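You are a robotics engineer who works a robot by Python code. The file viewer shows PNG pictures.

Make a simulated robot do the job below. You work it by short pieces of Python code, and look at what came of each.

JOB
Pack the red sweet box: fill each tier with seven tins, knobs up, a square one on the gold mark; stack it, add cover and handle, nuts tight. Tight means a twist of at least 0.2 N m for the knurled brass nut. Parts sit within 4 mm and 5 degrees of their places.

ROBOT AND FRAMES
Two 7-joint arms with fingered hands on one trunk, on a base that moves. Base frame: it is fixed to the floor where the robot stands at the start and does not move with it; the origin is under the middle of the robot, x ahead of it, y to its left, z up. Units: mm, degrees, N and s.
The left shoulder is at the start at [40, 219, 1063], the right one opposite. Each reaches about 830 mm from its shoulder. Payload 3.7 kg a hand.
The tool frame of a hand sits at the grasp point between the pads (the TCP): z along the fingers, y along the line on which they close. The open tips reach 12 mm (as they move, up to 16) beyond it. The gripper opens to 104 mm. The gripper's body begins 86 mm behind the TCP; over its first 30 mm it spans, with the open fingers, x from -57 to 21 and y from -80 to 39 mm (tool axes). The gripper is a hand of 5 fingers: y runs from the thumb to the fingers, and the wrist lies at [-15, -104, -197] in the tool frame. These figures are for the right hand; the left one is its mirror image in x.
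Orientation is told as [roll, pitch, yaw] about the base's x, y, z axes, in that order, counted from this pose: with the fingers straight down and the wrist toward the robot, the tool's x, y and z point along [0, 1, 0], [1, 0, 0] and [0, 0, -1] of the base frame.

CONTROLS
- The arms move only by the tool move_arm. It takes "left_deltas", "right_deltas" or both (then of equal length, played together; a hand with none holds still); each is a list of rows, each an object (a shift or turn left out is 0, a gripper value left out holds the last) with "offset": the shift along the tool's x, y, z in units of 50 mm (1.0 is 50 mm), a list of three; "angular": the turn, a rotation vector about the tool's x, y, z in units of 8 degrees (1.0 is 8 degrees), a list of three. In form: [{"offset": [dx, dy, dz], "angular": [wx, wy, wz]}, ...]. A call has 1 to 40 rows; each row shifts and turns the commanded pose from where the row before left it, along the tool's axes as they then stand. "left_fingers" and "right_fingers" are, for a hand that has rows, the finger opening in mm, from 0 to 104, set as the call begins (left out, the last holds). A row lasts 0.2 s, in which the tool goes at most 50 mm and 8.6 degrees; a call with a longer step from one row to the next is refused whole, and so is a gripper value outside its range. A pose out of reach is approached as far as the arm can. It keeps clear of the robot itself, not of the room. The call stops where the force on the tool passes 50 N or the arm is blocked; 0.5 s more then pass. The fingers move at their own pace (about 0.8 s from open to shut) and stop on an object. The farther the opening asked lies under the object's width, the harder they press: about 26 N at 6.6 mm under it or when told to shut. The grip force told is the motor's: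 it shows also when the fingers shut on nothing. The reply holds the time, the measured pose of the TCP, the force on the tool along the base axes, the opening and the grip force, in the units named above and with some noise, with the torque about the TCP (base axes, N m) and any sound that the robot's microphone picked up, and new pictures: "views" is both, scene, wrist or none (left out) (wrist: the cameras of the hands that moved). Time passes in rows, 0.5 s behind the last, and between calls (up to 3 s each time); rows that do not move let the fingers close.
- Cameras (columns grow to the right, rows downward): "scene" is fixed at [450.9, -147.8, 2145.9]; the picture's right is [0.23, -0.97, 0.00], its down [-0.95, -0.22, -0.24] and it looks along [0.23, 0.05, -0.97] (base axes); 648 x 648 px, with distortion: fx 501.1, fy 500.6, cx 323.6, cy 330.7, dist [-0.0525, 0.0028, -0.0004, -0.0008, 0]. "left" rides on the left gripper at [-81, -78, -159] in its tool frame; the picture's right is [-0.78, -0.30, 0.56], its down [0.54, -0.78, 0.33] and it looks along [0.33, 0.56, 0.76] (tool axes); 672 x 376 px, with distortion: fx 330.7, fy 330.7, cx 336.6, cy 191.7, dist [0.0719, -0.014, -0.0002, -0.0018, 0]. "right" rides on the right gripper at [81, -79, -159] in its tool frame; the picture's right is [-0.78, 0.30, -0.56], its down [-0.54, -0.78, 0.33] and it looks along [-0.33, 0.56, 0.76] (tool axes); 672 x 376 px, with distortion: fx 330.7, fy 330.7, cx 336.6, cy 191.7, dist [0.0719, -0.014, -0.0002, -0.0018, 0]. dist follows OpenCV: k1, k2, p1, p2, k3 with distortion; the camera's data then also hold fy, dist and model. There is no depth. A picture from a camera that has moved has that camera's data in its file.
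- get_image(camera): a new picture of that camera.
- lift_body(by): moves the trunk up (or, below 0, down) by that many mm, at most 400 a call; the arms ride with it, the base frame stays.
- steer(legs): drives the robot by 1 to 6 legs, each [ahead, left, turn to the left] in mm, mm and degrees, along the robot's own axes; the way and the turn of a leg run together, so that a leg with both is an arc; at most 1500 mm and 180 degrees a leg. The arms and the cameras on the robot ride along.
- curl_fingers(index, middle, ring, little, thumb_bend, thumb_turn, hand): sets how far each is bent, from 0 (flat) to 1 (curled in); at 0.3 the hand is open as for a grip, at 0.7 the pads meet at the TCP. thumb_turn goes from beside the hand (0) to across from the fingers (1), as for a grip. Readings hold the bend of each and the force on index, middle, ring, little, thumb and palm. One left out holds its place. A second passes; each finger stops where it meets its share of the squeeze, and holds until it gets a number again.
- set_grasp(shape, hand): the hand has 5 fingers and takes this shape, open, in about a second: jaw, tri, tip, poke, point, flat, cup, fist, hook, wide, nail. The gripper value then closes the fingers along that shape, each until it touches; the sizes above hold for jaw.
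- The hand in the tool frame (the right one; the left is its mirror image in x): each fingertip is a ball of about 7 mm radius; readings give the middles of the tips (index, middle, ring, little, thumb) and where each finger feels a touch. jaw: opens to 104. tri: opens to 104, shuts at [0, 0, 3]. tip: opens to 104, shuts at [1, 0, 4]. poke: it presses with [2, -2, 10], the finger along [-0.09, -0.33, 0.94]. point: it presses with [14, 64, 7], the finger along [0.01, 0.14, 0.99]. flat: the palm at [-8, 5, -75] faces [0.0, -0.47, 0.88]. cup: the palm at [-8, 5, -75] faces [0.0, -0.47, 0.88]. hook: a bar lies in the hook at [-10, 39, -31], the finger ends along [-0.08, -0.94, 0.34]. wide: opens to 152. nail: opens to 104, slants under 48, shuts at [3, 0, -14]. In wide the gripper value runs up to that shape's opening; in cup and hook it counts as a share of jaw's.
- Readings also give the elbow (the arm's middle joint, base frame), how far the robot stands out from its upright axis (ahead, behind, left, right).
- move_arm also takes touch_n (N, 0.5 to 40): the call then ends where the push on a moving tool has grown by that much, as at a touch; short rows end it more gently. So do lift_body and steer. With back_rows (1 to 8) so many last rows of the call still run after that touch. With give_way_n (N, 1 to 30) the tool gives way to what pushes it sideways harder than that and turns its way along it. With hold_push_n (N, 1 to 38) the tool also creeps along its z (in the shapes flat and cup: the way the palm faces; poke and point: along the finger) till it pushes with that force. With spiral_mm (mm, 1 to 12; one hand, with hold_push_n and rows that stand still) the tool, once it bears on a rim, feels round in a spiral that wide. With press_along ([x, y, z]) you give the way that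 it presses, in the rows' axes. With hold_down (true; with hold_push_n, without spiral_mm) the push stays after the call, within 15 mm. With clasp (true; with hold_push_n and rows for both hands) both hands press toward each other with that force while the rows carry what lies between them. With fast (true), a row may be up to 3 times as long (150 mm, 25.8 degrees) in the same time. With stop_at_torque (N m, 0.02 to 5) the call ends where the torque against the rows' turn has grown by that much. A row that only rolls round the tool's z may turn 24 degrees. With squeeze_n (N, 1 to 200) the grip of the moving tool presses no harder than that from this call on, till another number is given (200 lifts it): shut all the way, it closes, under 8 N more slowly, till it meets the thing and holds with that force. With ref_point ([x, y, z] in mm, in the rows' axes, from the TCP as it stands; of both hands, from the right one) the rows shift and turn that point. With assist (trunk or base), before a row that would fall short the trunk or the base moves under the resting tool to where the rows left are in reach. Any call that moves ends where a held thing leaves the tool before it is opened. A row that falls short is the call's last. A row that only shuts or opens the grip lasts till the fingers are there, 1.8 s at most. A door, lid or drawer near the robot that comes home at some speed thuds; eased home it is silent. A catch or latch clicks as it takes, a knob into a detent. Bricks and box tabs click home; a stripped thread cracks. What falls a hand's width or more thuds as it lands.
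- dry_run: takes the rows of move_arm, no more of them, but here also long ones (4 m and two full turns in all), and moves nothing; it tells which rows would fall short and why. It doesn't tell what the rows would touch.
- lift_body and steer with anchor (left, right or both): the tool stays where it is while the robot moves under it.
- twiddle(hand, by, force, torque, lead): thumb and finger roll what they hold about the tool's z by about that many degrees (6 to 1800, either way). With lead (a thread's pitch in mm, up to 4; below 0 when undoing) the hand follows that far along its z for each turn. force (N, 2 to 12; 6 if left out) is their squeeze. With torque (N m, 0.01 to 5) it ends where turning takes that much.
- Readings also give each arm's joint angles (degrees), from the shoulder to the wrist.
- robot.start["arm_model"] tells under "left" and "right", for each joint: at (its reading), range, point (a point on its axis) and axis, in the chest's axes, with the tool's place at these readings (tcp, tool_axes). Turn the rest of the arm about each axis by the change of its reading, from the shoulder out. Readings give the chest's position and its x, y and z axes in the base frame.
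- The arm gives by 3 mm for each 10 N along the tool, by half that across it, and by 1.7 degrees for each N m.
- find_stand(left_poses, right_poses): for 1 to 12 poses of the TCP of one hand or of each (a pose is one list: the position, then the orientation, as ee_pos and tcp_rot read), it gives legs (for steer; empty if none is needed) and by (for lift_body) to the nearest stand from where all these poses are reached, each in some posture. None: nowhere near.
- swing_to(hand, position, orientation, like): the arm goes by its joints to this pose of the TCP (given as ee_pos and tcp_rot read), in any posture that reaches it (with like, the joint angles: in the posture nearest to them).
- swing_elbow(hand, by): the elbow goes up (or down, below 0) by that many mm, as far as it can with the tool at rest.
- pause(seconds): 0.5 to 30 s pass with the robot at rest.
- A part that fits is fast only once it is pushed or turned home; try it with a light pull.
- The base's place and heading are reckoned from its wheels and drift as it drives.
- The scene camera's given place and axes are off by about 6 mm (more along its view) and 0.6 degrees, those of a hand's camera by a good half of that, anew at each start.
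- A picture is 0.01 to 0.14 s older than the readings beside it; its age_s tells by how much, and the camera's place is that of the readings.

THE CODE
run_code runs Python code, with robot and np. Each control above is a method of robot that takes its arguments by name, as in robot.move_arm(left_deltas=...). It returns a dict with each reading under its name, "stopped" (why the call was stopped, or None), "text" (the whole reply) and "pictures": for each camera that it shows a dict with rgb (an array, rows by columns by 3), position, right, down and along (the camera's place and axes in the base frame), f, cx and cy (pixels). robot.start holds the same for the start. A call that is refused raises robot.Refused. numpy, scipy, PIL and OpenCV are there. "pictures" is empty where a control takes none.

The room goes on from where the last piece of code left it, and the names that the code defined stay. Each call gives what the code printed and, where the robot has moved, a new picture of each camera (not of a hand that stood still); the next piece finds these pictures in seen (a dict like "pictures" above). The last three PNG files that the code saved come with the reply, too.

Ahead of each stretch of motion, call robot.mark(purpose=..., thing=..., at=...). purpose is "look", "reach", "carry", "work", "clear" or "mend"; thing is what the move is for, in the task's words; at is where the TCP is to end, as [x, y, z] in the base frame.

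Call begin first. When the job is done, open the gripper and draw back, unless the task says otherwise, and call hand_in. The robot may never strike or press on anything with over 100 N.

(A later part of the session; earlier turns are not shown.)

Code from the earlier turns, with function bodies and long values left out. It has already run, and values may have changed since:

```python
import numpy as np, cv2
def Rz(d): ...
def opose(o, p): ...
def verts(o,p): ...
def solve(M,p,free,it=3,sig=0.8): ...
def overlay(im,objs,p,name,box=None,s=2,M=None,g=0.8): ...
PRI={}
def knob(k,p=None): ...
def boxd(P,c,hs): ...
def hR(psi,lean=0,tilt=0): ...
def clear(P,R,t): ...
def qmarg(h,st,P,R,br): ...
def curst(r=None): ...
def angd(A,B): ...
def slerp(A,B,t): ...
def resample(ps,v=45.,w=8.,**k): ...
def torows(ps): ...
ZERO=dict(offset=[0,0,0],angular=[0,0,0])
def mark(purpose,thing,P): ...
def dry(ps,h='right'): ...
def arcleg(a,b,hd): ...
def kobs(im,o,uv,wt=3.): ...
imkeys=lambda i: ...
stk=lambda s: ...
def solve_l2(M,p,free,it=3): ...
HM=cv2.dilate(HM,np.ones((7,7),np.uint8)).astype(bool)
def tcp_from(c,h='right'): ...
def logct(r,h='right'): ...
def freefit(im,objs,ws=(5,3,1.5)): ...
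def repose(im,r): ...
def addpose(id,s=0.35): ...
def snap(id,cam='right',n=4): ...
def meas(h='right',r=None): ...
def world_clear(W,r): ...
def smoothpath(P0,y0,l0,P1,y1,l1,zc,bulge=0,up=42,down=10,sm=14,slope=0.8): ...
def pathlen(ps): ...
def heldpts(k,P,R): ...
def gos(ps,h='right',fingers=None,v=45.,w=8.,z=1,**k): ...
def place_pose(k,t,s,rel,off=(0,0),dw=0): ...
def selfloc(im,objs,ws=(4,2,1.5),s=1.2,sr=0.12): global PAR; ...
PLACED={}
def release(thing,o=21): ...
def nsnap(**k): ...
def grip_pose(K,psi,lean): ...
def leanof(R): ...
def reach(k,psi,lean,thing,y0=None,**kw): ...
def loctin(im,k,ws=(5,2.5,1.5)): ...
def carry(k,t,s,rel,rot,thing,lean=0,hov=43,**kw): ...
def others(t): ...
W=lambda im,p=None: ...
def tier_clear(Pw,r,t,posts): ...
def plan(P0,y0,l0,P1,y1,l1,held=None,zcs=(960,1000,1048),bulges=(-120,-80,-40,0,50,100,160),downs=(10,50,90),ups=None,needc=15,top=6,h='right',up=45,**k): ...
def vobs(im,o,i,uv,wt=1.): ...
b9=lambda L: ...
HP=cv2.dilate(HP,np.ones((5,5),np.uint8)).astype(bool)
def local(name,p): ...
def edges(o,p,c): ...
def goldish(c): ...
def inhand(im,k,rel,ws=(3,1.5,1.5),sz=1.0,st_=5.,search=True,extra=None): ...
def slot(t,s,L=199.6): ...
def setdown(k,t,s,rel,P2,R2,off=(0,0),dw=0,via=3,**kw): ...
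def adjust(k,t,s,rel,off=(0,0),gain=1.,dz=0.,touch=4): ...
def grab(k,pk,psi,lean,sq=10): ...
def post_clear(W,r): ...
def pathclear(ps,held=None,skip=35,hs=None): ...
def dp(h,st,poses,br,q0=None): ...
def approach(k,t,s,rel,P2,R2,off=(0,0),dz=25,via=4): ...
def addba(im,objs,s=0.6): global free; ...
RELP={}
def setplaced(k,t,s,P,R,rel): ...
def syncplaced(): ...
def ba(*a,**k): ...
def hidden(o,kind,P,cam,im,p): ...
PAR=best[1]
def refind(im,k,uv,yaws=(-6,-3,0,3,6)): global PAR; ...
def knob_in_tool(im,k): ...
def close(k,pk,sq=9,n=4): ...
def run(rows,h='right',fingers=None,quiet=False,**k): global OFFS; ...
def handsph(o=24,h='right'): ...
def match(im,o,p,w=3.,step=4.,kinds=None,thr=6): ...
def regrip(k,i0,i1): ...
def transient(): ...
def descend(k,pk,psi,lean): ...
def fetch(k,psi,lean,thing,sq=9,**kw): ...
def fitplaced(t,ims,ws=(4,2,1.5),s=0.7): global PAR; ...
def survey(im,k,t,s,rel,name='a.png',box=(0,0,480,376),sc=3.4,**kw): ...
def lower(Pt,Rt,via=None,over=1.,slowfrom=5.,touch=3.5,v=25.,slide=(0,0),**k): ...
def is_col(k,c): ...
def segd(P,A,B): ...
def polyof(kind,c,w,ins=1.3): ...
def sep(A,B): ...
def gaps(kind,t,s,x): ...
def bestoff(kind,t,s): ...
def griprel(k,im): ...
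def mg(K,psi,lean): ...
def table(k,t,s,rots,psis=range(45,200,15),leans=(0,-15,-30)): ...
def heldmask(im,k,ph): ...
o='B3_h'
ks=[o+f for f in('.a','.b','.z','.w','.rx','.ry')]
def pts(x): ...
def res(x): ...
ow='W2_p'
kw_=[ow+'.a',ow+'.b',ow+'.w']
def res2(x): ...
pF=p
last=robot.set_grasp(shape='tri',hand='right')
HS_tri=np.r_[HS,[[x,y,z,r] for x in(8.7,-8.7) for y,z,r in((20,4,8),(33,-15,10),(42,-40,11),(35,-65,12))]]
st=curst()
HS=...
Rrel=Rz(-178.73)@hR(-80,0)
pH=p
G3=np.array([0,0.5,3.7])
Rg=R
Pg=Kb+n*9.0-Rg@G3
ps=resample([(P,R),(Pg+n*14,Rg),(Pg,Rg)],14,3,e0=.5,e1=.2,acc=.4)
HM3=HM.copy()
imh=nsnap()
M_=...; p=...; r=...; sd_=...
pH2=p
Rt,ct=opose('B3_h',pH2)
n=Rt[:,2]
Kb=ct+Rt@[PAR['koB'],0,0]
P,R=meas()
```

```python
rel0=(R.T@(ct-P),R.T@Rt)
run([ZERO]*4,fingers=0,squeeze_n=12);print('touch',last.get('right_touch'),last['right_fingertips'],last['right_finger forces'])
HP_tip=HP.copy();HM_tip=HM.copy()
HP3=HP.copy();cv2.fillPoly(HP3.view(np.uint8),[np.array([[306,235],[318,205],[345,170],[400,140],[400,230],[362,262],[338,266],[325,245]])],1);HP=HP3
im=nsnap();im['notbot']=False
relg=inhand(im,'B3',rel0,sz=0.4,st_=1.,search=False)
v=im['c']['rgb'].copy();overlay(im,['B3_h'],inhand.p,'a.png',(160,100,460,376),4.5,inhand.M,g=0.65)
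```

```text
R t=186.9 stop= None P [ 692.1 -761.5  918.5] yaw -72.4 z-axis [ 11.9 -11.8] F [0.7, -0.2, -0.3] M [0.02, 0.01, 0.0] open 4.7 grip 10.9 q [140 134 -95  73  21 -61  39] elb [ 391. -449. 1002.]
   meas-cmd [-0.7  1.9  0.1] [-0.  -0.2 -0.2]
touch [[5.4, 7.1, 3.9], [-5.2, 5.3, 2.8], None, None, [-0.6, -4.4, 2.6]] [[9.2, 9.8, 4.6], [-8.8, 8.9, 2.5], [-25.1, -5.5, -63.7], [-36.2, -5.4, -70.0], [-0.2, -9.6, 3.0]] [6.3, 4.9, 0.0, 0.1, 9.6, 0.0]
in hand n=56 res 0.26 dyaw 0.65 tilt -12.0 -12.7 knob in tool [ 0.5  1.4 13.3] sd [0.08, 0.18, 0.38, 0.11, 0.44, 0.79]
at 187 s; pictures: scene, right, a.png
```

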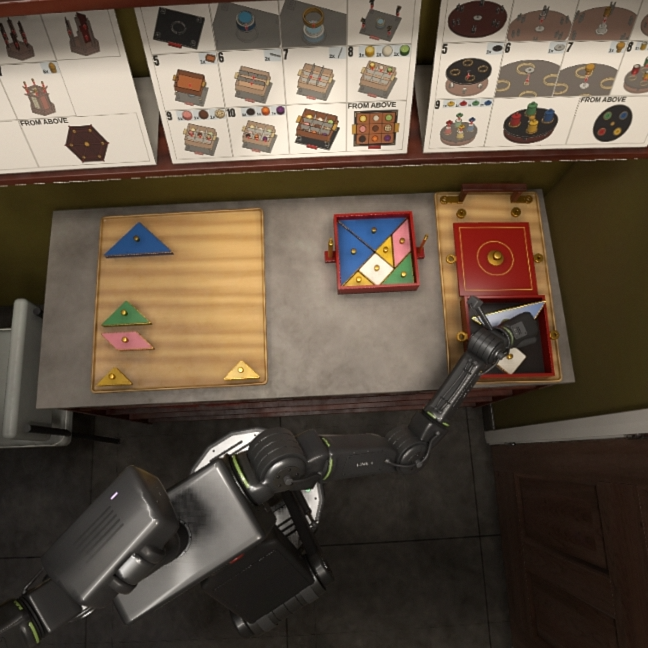

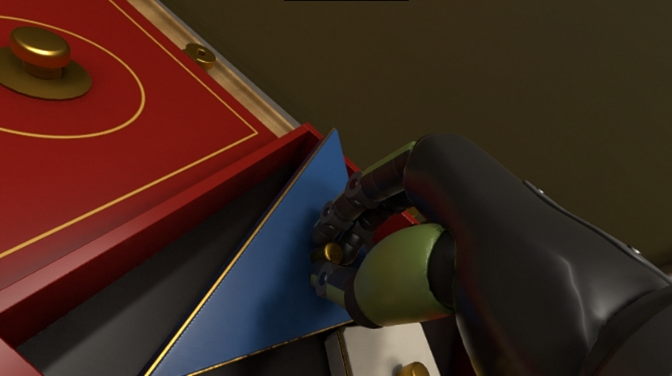

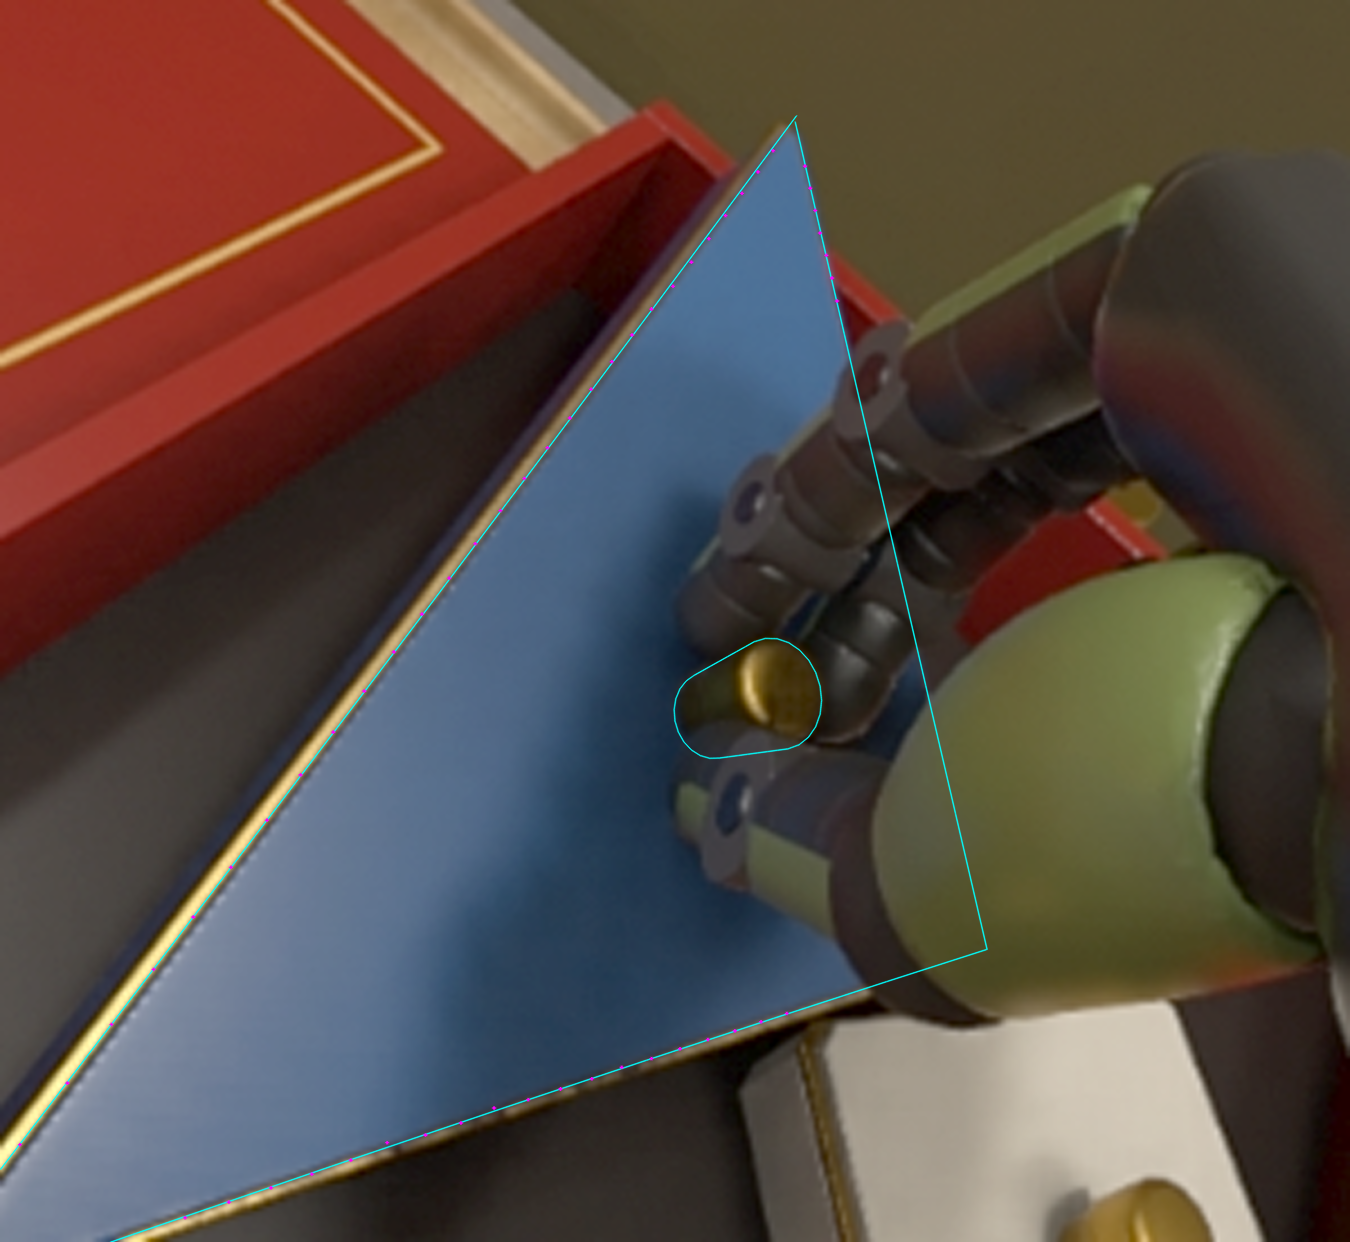

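```python
ph=inhand.p;heldmask(im,'B3',ph);im['kinds']=('rimo_n','rimo_f','rimi_n','rimi_f')
P2,R2=selfloc(im,['T2'],s=1.5,ws=(5,3,1.5));P,R=meas()
ko=np.array([PAR['koB'],0,0]);Rw0=R2@relg[1];K0=P2+R2@relg[0]+Rw0@ko;print('knob base',K0)
Vl=(verts('B3_h',ph)[:6]-opose('B3_h',ph)[1])@opose('B3_h',ph)[0]-ko
Sl=np.concatenate([Vl[i]+(Vl[j]-Vl[i])*np.linspace(0.02,.98,25)[:,None] for i,j in((0,1),(1,2),(2,0),(3,4),(4,5),(5,3))])
Rwp,cwp=opose('W2_p',pF)
def tinclear(K,Rw):
    X=K+Sl@Rw.T;l=(X-cwp)@Rwp
    return tier_clear(X,0*X[:,0],'T2',False),X[:,2].min()-873.2,boxd(l,(0,0,-10),np.array((33.5,33.5,10))).min()
Ks,ws=slot('T2','Bfar');w0=np.degrees(np.arctan2(Rw0[1,0],Rw0[0,0]))%360;T0=Rw0@Rz(w0).T;I3=np.eye(3)
way=[(K0,Rw0),(K0+[2,2,6],Rw0),(K0+[10,14,9],slerp(T0,I3,.1)@Rz(w0-4)),(np.array([712,Ks[1]+1,911]),slerp(T0,I3,.5)@Rz(ws+2)),(Ks+[-7,0,11],Rz(ws))]
tp=resample(way,6,2.5,e0=.4,e1=.4,acc=.4)
for K,Rw in tp: print(K,np.round(tinclear(K,Rw),1))
```

```text
selfloc n=27 res 0.10 dTCP [ 1.  -0.2  0.5] drot [-0.02, -0.02, 0.03] sd [0.52, 1.31, 1.0]
knob base [ 696.7 -765.5  906.7]
[ 696.7 -765.5  906.7] [ 3.6 -1.2  2.4]
[ 697.4 -764.8  908.8] [5.7 0.8 4.5]
[ 698.8 -763.4  912.8] [9.9 4.8 5.9]
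[ 701.8 -758.8  913.9] [10.   7.1  5.1]
[ 704.9 -754.2  915.1] [5.7 9.4 3.6]
[ 707.3 -751.6  915.2] [ 3.5 11.   2.6]
[ 708.6 -752.   914. ] [ 4.3 11.5  2.1]
[ 710.  -752.4  912.8] [ 5.2 11.9  1.8]
[ 711.4 -752.7  911.5] [ 5.9 11.9  1.2]
[ 713. -753.  910.] [ 5.6 11.6  1.1]
[ 714.6 -753.3  908.2] [ 5.4 11.4  1.2]
[ 716.3 -753.6  906.4] [ 5.3 11.2  1.9]
[ 717.6 -753.8  904.9] [ 5.3 11.1  2.8]
[ 718.3 -753.9  904.2] [ 5.3 11.   3.3]
at 187 s; pictures: none, as the robot has not moved
```

```python
way=[(K0,Rw0),(K0+[2,2,7],Rw0),(K0+[12,13,13],slerp(T0,I3,.1)@Rz(w0-4)),(np.array([715,Ks[1]+1,917]),slerp(T0,I3,.5)@Rz(ws+2)),(Ks+[-4,0,18],Rz(ws))]
tp=resample(way,7,2.8,e0=.4,e1=.4,acc=.4)
cl=np.array([tinclear(K,Rw) for K,Rw in tp]);print(len(tp),cl[1:].min(0))
def tin2tcp(K,Rw,rel,k='B'):
    Rh=Rw@rel[1].T;c=K-Rw@[PAR['ko'+k],0,0];return c-Rh@rel[0]+(P-P2),R@R2.T@Rh
ps=[tin2tcp(K,Rw,relg) for K,Rw in tp];print(ps[0][0]-P,dry(ps[1:])[1][:30])
if cl[1:,0].min()>3 and cl[1:,2].min()>2.5:
    mark('mend','big blue tin',ps[-1][0]);run(torows(ps),touch_n=7);print(last['right_finger forces'],last.get('right_touch'))
    imp=nsnap();imp['notbot']=True;PAR.update({k:pF[k] for k in kw_})
    Rt_,ct_=opose('T2',PAR);l=Rt_.T@(np.array([PAR[kw_[0]],PAR[kw_[1]],0])-ct_);RELP['W2_p']=('T2',l[0],l[1],PAR[kw_[2]]-PAR['T2.w']);syncplaced()
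    rel,P2,R2=survey(imp,'B3','T2','Bfar',relg,sz=0.4,search=True)
```

```text
13 [4.5 1.2 3.2]
[0. 0. 0.] every row is in reach
right fi
R t=190.1 stop= None P [ 720.2 -753.8  921.9] yaw -81.8 z-axis [-0.9 -0.1] F [0.6, -0.2, -0.8] M [0.02, 0.01, 0.04] open 4.8 grip 12.0 q [ 143  115 -102   50   23  -77   44] elb [ 477. -459. 1068.]
   meas-cmd [-0.3  0.5 -1.9] [-0.2  0.1  0.1]
[7.0, 5.8, 0.0, 0.0, 10.3, 0.0] [[4.9, 7.1, 4.6], [-4.6, 5.2, 3.0], None, None, [0.2, -4.4, 3.2]]
in hand n=57 res 0.19 dyaw -0.35 tilt 0.1 0.9 knob in tool [-0.   1.1 14.3] sd [0.17, 0.21, 0.4, 0.12, 0.44, 1.52]
selfloc n=110 res 0.23 dTCP [ 0.8 -1.   1.5] drot [-0.08, 0.01, -0.06] sd [0.33, 0.47, 0.42]
knob - slot [-4.4 -2.  15.8] yaw err -0.11 tilt [0.  0.9]
at 190 s; pictures: scene, right, a.png
```

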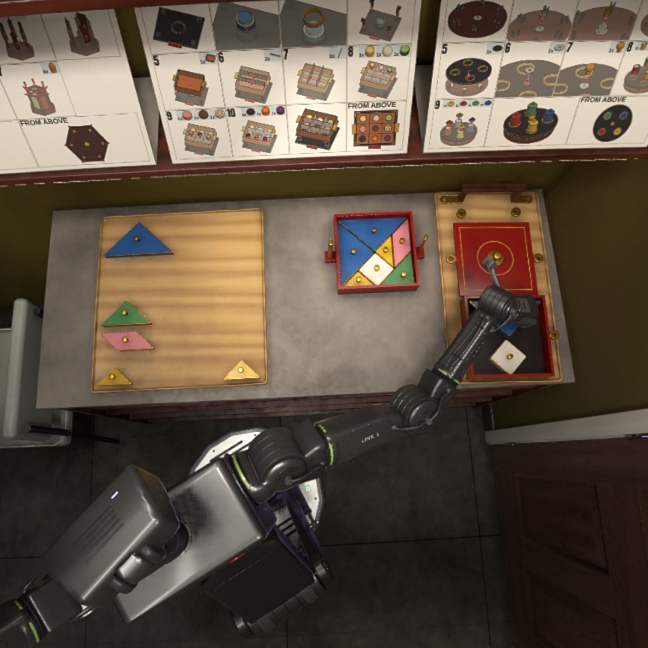

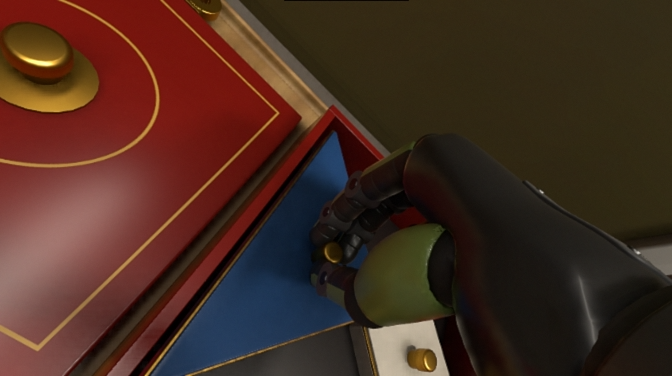

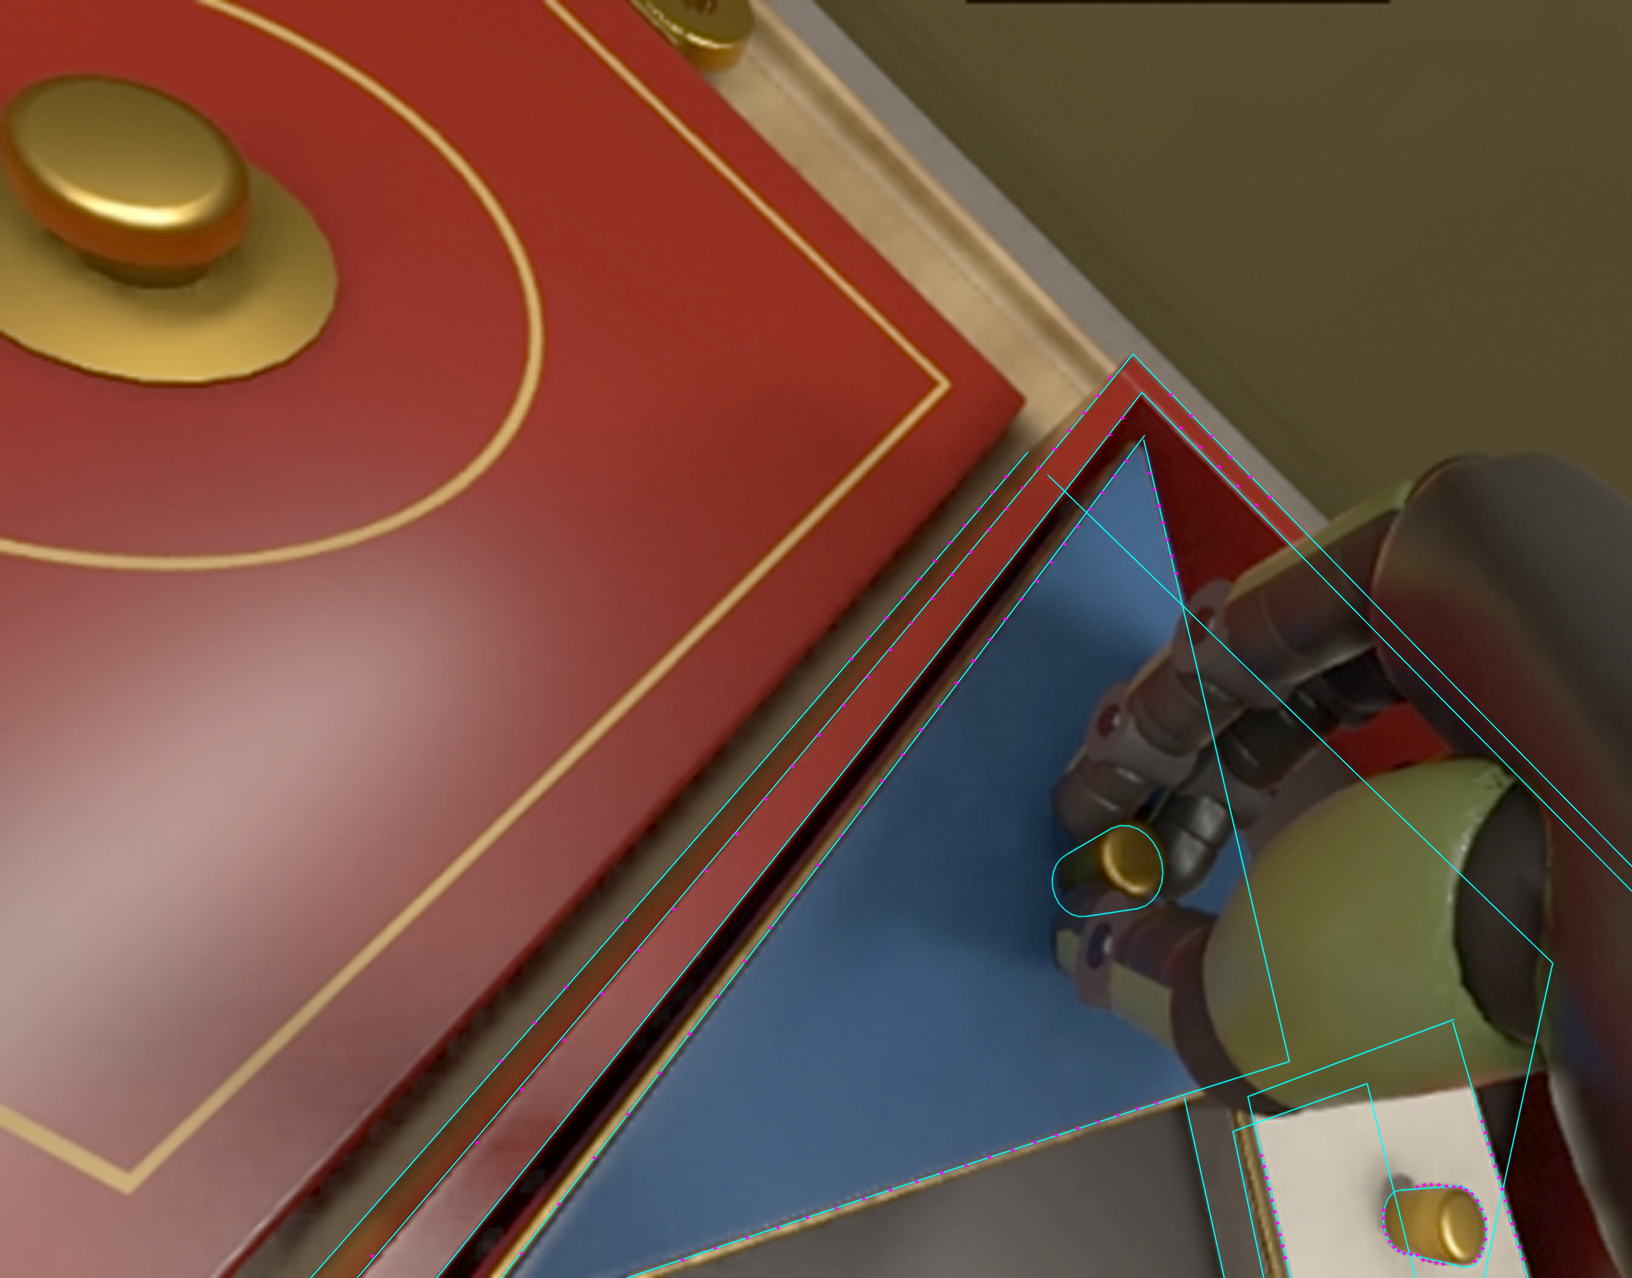

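```python
relg=rel
im2=setdown('B3','T2','Bfar',rel,P2,R2,off=(0.3,0),via=7,v=8); im2['notbot']=True
rel,P2,R2=survey(im2,'B3','T2','Bfar',relg,st_=1.5,sz=0.3,search=False)
```

```text
to [  4.5   2.  -15.8] turn 0.9 hand clear 19.1
R t=192.0 stop= None P [ 725.2 -752.3  906.9] yaw -81.8 z-axis [-0.1 -0.1] F [0.1, 0.3, -1.1] M [-0.04, -0.03, 0.03] open 4.0 grip 11.2 q [ 145  116 -105   49   23  -74   45] elb [ 476. -459. 1063.]
   meas-cmd [ 0.3 -0.1 -0. ] [-0.2  0.2 -0. ]
 at [ 0.6 -0.5  0.8] [7.7, 5.4, 0.0, 0.0, 10.9, 0.1]
in hand n=26 res 0.07 dyaw 0.48 tilt -0.4 -0.1 knob in tool [-0.3  2.3 14.4] sd [0.8, 0.88, 0.3, 0.23, 1.14, 1.24]
selfloc n=48 res 0.32 dTCP [0.2 0.1 0. ] drot [-0.01, -0.01, -0.03] sd [0.41, 0.51, 0.49]
knob - slot [ 0.2 -0.6 -0.6] yaw err 0.39 tilt [-0.5 -0.1]
at 192 s; pictures: scene, right, a.png
```

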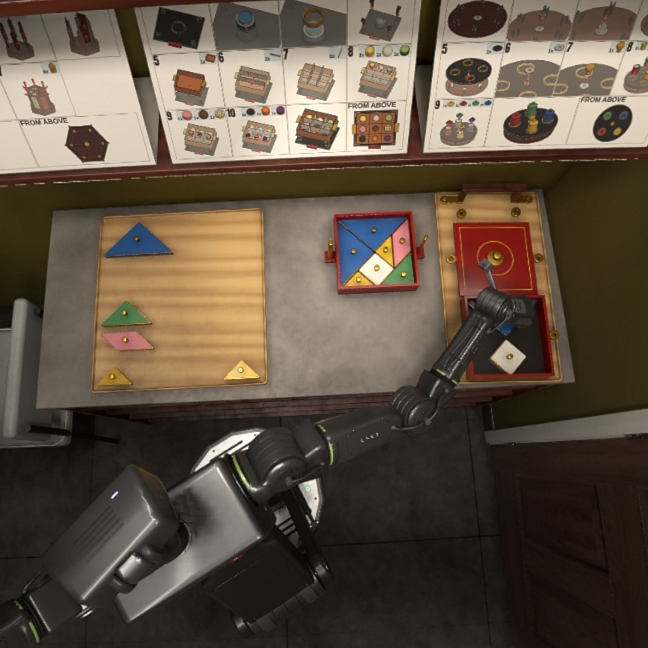

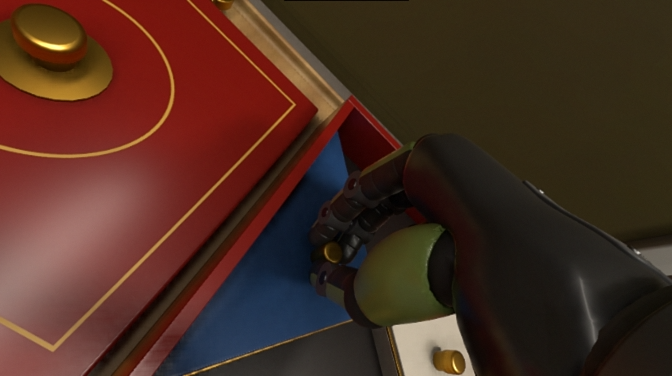

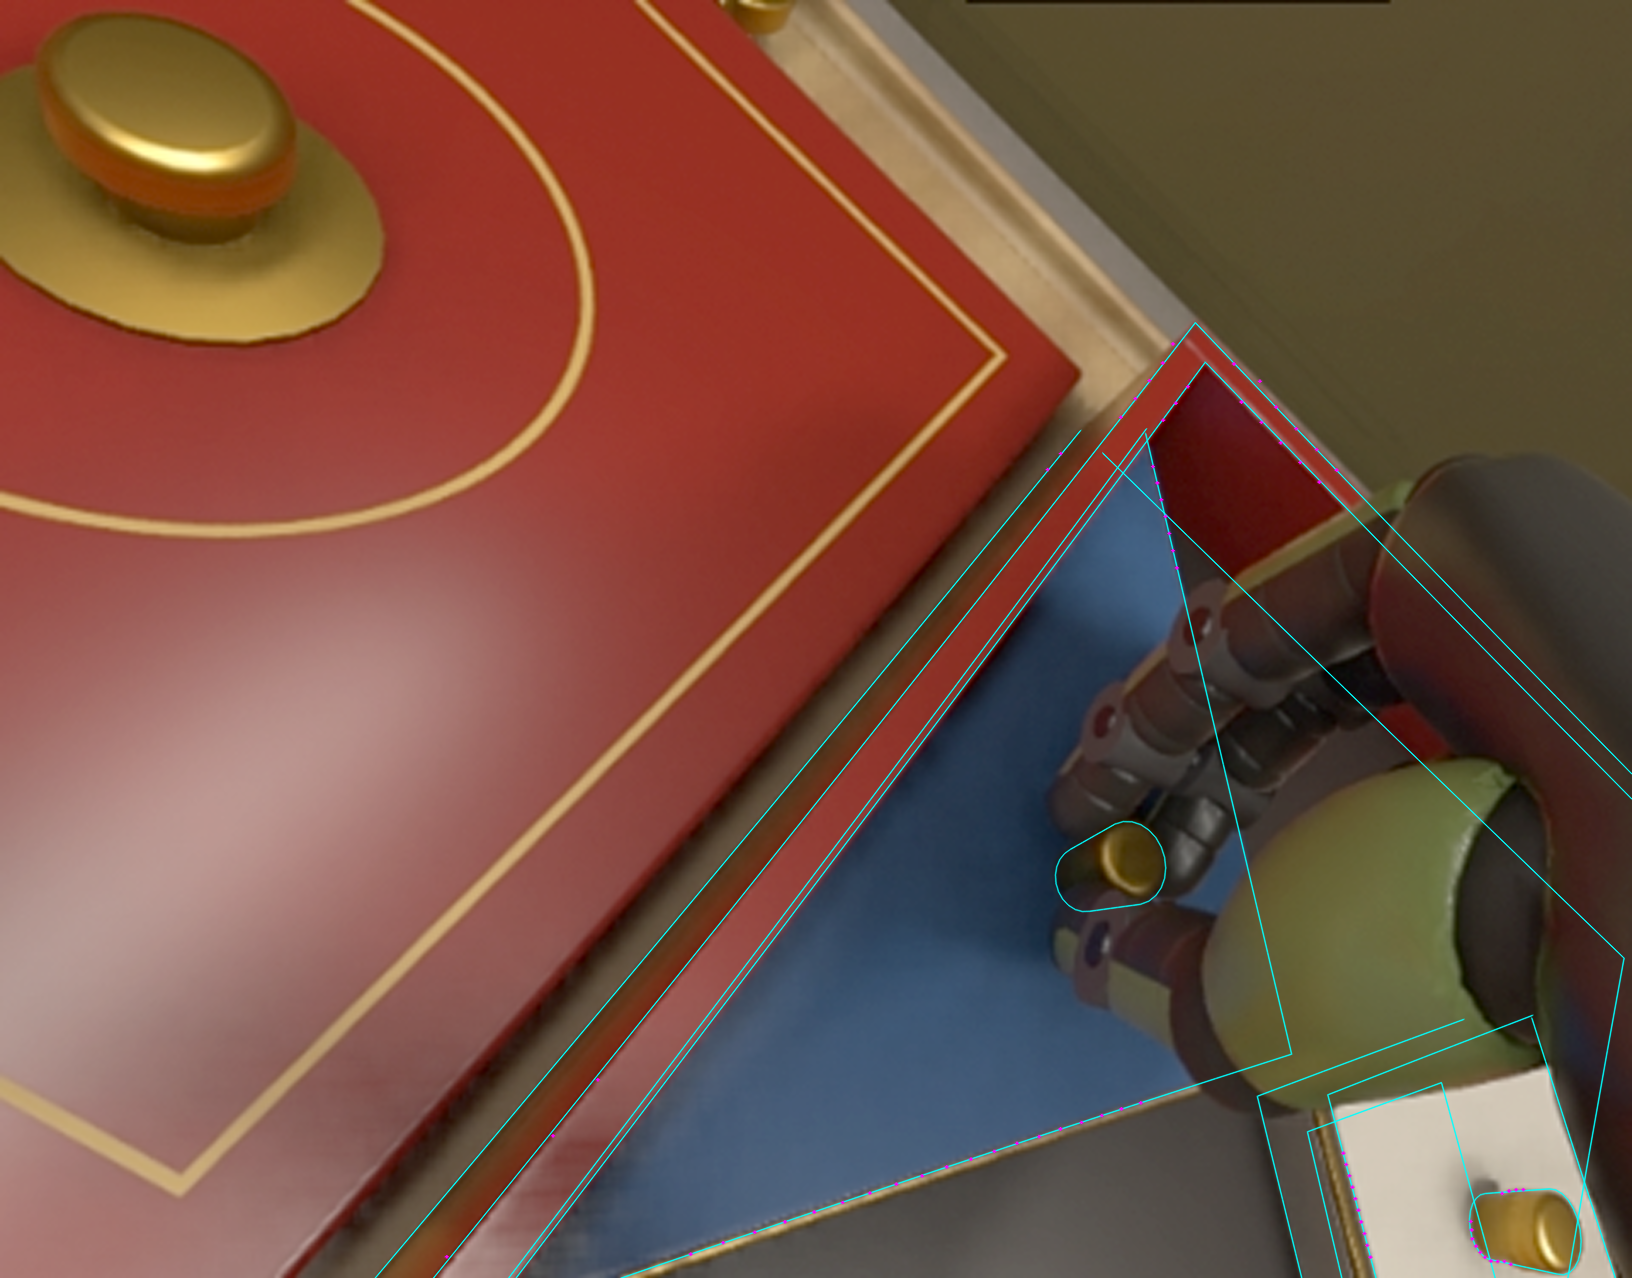

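```python
setplaced('B3','T2','Bfar',P2,R2,rel)
run([ZERO],fingers=20,quiet=True);print('open',last['right_opening'],last['right_force'])
Kw=knob('W2_p') if False else opose('W2_p',PAR)[1];print(Kw)
st=curst()
def grip3(K,psi,lean=0,h=9.3):
    R=hR(psi,lean);return K+[0,0,h]-R@np.array([0,1.0,3.7]),R
for psi,l in((-82,0),(-70,0),(-60,0),(-82,-10),(-70,-10)):
    Pg,Rg=grip3(Kw,psi,l);print(psi,l,qmarg('right',st,Pg,Rg,0)[1].max(),clear(Pg,Rg,'T2'))
```

```text
meas-cmd [-0.8  0.9  0.5] [-0.2  0.2 -0. ]
open 20.0 [0.0, 0.6, 0.0]
[ 613.4 -751.7  893.2]
-82 0 30.168491490582255 18.218290832274594
-70 0 30.18759409863166 19.485225278899634
-60 0 30.77444295526334 21.229348681106966
-82 -10 31.488192165601884 25.136973142767374
-70 -10 30.313491852427887 26.183130881796167
at 193 s; pictures: scene, right
```

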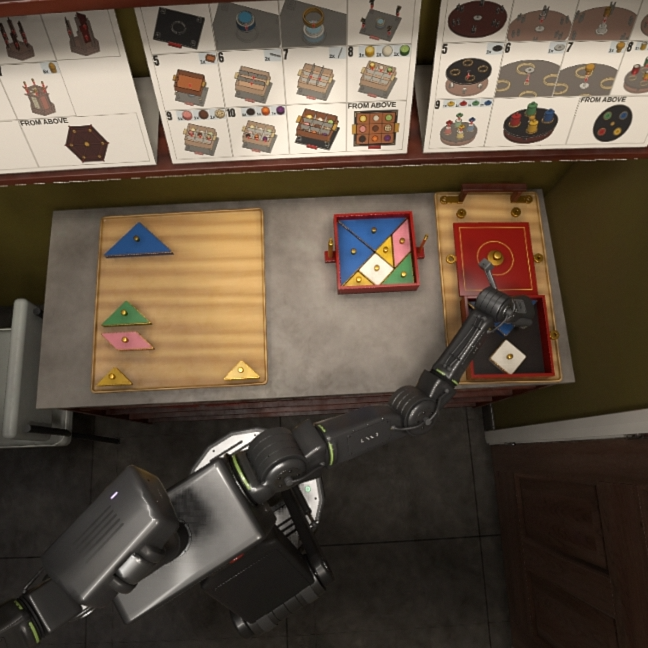

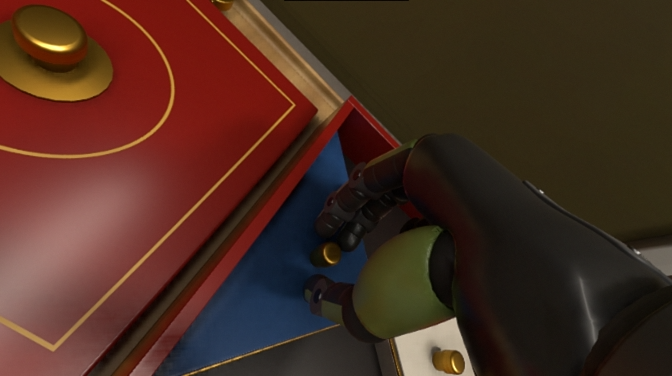

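```python
Pg,Rg=grip3(Kw,-60,0);P,R=meas()
ps=resample([(P,R),(P+[0,0,20],R),(P+[-20,0,30],slerp(R,Rg,.2)),(Pg+[15,0,30],slerp(R,Rg,.9)),(Pg+[0,0,21],Rg)],28,6,e0=.4,e1=.3,acc=.5)
print(dry(ps[1:])[1][:25],len(ps));mark('mend','white square tin',Pg);run(torows(ps),fingers=26)
imh=nsnap();imh['mask']=HM3;imh['notbot']=True;imh['kinds']=('rimo_n','rimo_f','rimi_n','rimi_f')
P2,R2=selfloc(imh,['T2'],s=1.2,ws=(4,2,1.5));p=dict(selfloc.p);Ms=selfloc.M;imh.pop('kinds')
def refit(im,o,p,ws=(4,2,1.5)):
    kk=[o+'.a',o+'.b',o+'.w']
    for k in kk: PRI[k]=(p[k],3)
    for w in ws:
        M_=[(im,o,match(im,o,p,w=w,step=2.5))];p,sd_,r=solve(M_,p,kk,sig=0.5)
    print(o,len(r),np.std(r).round(2),[(round(float(p[k]),1),round(float(sd_[k]),2)) for k in kk],'was',[round(float(PAR[k]),1) for k in kk]);return p,M_
p,Ma=refit(imh,'W2_p',p);p,Mb=refit(imh,'B3_p',p);pW=p
overlay(imh,['T2','W2_p','B3_p'],p,'a.png',(0,0,480,376),3.4,Ms+Ma+Mb,g=0.65)
```

```text
every row is in reach
rig 8
R t=195.2 stop= None P [ 613.8 -749.5  925.4] yaw -60.1 z-axis [ 0.4 -0. ] F [0.5, 0.5, 0.1] M [0.04, -0.02, 0.01] open 25.0 grip 0.0 q [135 135 -81  70  35 -78  12] elb [ 372. -455. 1015.]
   meas-cmd [ 0.2  2.3 -0.9] [-0.2 -0.1 -0.1]
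selfloc n=87 res 0.19 dTCP [ 0.1 -1.8 -0.1] drot [-0.09, -0.02, 0.01] sd [0.48, 0.27, 0.33]
W2_p 57 0.13 [(613.4, 0.08), (-752.1, 0.07), (-44.7, 0.2)] was [613.4, -751.7, -44.7]
B3_p 125 0.21 [(734.0, 0.05), (-754.8, 0.07), (178.9, 0.06)] was [733.7, -754.6, 179.1]
at 195 s; pictures: scene, right, a.png
```

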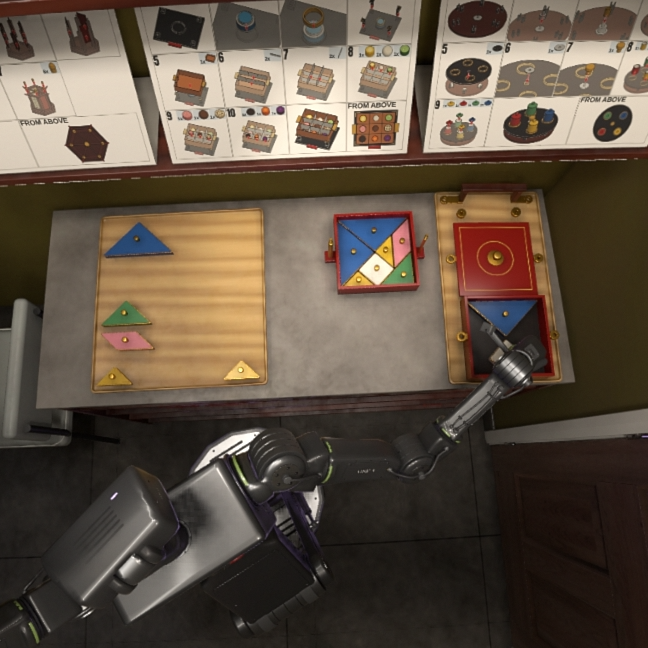

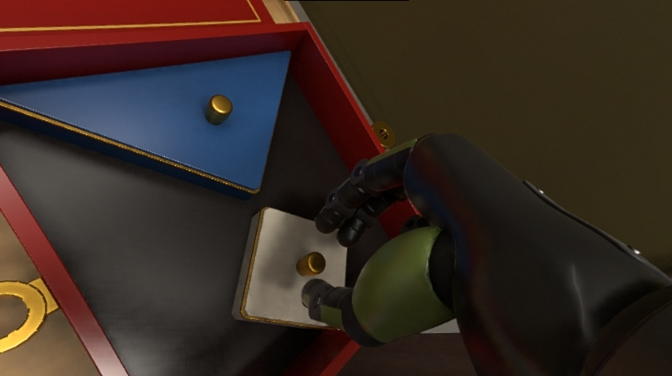

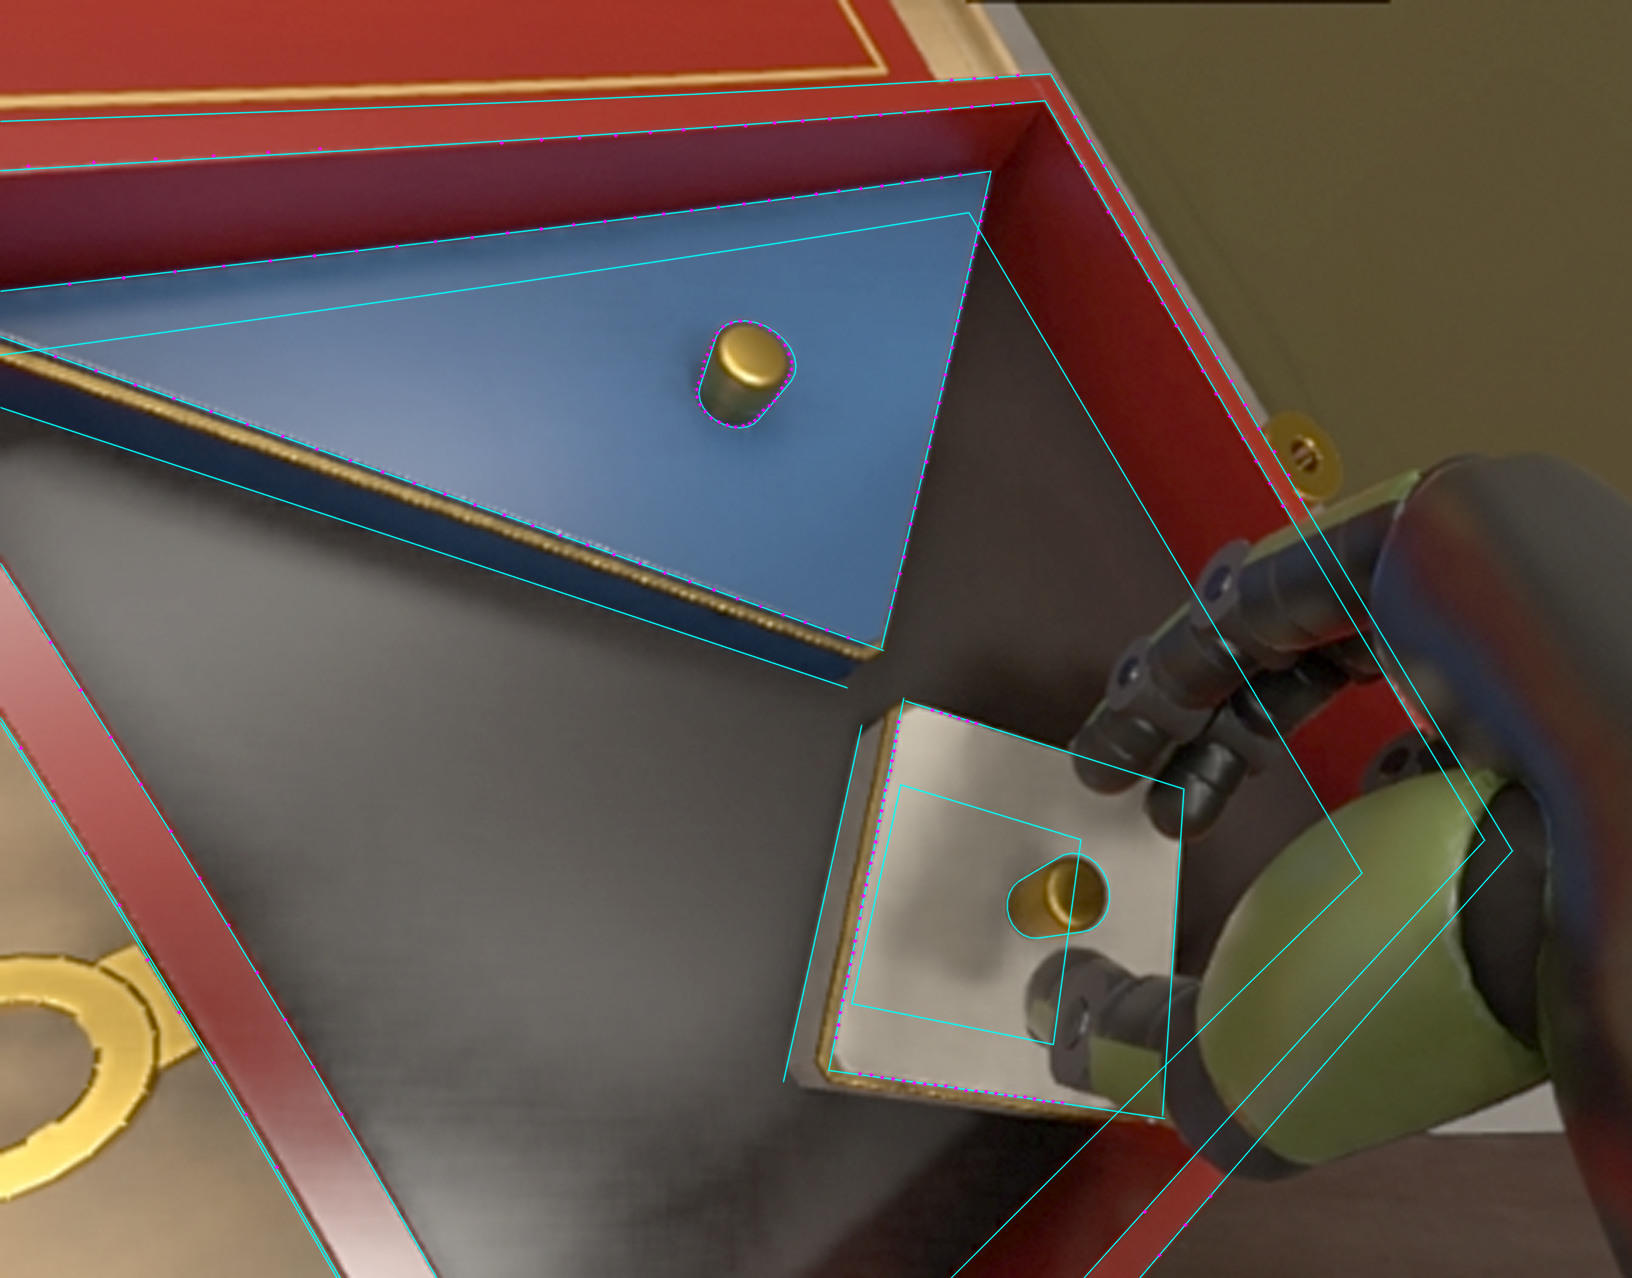

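```python
def setrel(o,t,p):
    Rt_,ct_=opose(t,p);l=Rt_.T@(np.array([p[o+'.a'],p[o+'.b'],0])-ct_);RELP[o]=(t,l[0],l[1],p[o+'.w']-p[t+'.w']);syncplaced()
setrel('W2_p','T2',pW);setrel('B3_p','T2',pW)
Rw,Kw=opose('W2_p',PAR);P,R=meas();Pg,Rg=grip3(Kw,-60,0);Pg=Pg+(P-P2)
ps=resample([(P,R),(Pg+[0,0,14],R),(Pg,R)],14,3,e0=.5,e1=.2,acc=.4)
run(torows(ps),touch_n=4);P,R=meas();print('err',P-Pg,'in tool',R.T@(Pg-P))
if np.abs(P-Pg).max()<2.3:
    run([ZERO]*4,fingers=0,squeeze_n=7);print('touch',last.get('right_touch'),last['right_finger forces'])
im=nsnap();im['notbot']=True;del PLACED['T2','W'];P,R=meas()
rel0=(np.array([0,1.3,13.]),R.T@Rw)
rel,P2,R2=survey(im,'W2','T2','W',rel0,st_=0.5,sz=0.5,search=False);relg=rel
```

```text
R t=196.5 stop= None P [ 611.  -751.1  906.4] yaw -60.2 z-axis [ 0.4 -0. ] F [-0.2, 0.2, 0.6] M [-0.02, 0.0, 0.0] open 25.0 grip 0.0 q [137 136 -82  70  34 -76  11] elb [ 375. -448. 1008.]
   meas-cmd [-1.5  0.5 -0.8] [-0.2 -0.1 -0.2]
err [-1.7 -1.8  0.1] in tool [ 2.4 -0.7  0.1]
R t=198.6 stop= None P [ 611.2 -751.2  906.4] yaw -60.1 z-axis [0.4 0. ] F [0.2, 0.0, 0.9] M [0.0, 0.0, 0.02] open 6.7 grip 7.1 q [137 136 -82  70  34 -76  11] elb [ 374. -447. 1008.]
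   meas-cmd [-1.3  0.4 -0.8] [-0.2 -0.2 -0.1]
touch [[5.0, 7.2, 4.0], [-5.5, 7.2, 4.5], None, None, [-1.9, -3.9, 2.8]] [4.4, 4.4, 0.0, 0.0, 6.1, 0.0]
in hand n=49 res 0.12 dyaw -1.70 tilt 0.0 0.2 knob in tool [-0.4  1.8 13.3] sd [0.1, 0.19, 0.4, 0.27, 0.48, 0.43]
selfloc n=224 res 0.25 dTCP [ 1.6 -0.3  0.2] drot [0.06, -0.06, -0.04] sd [0.35, 0.19, 0.22]
knob - slot [-3.5 -1.8  0.2] yaw err -0.21 tilt [0.1 0.2]
at 199 s; pictures: scene, right, a.png
```

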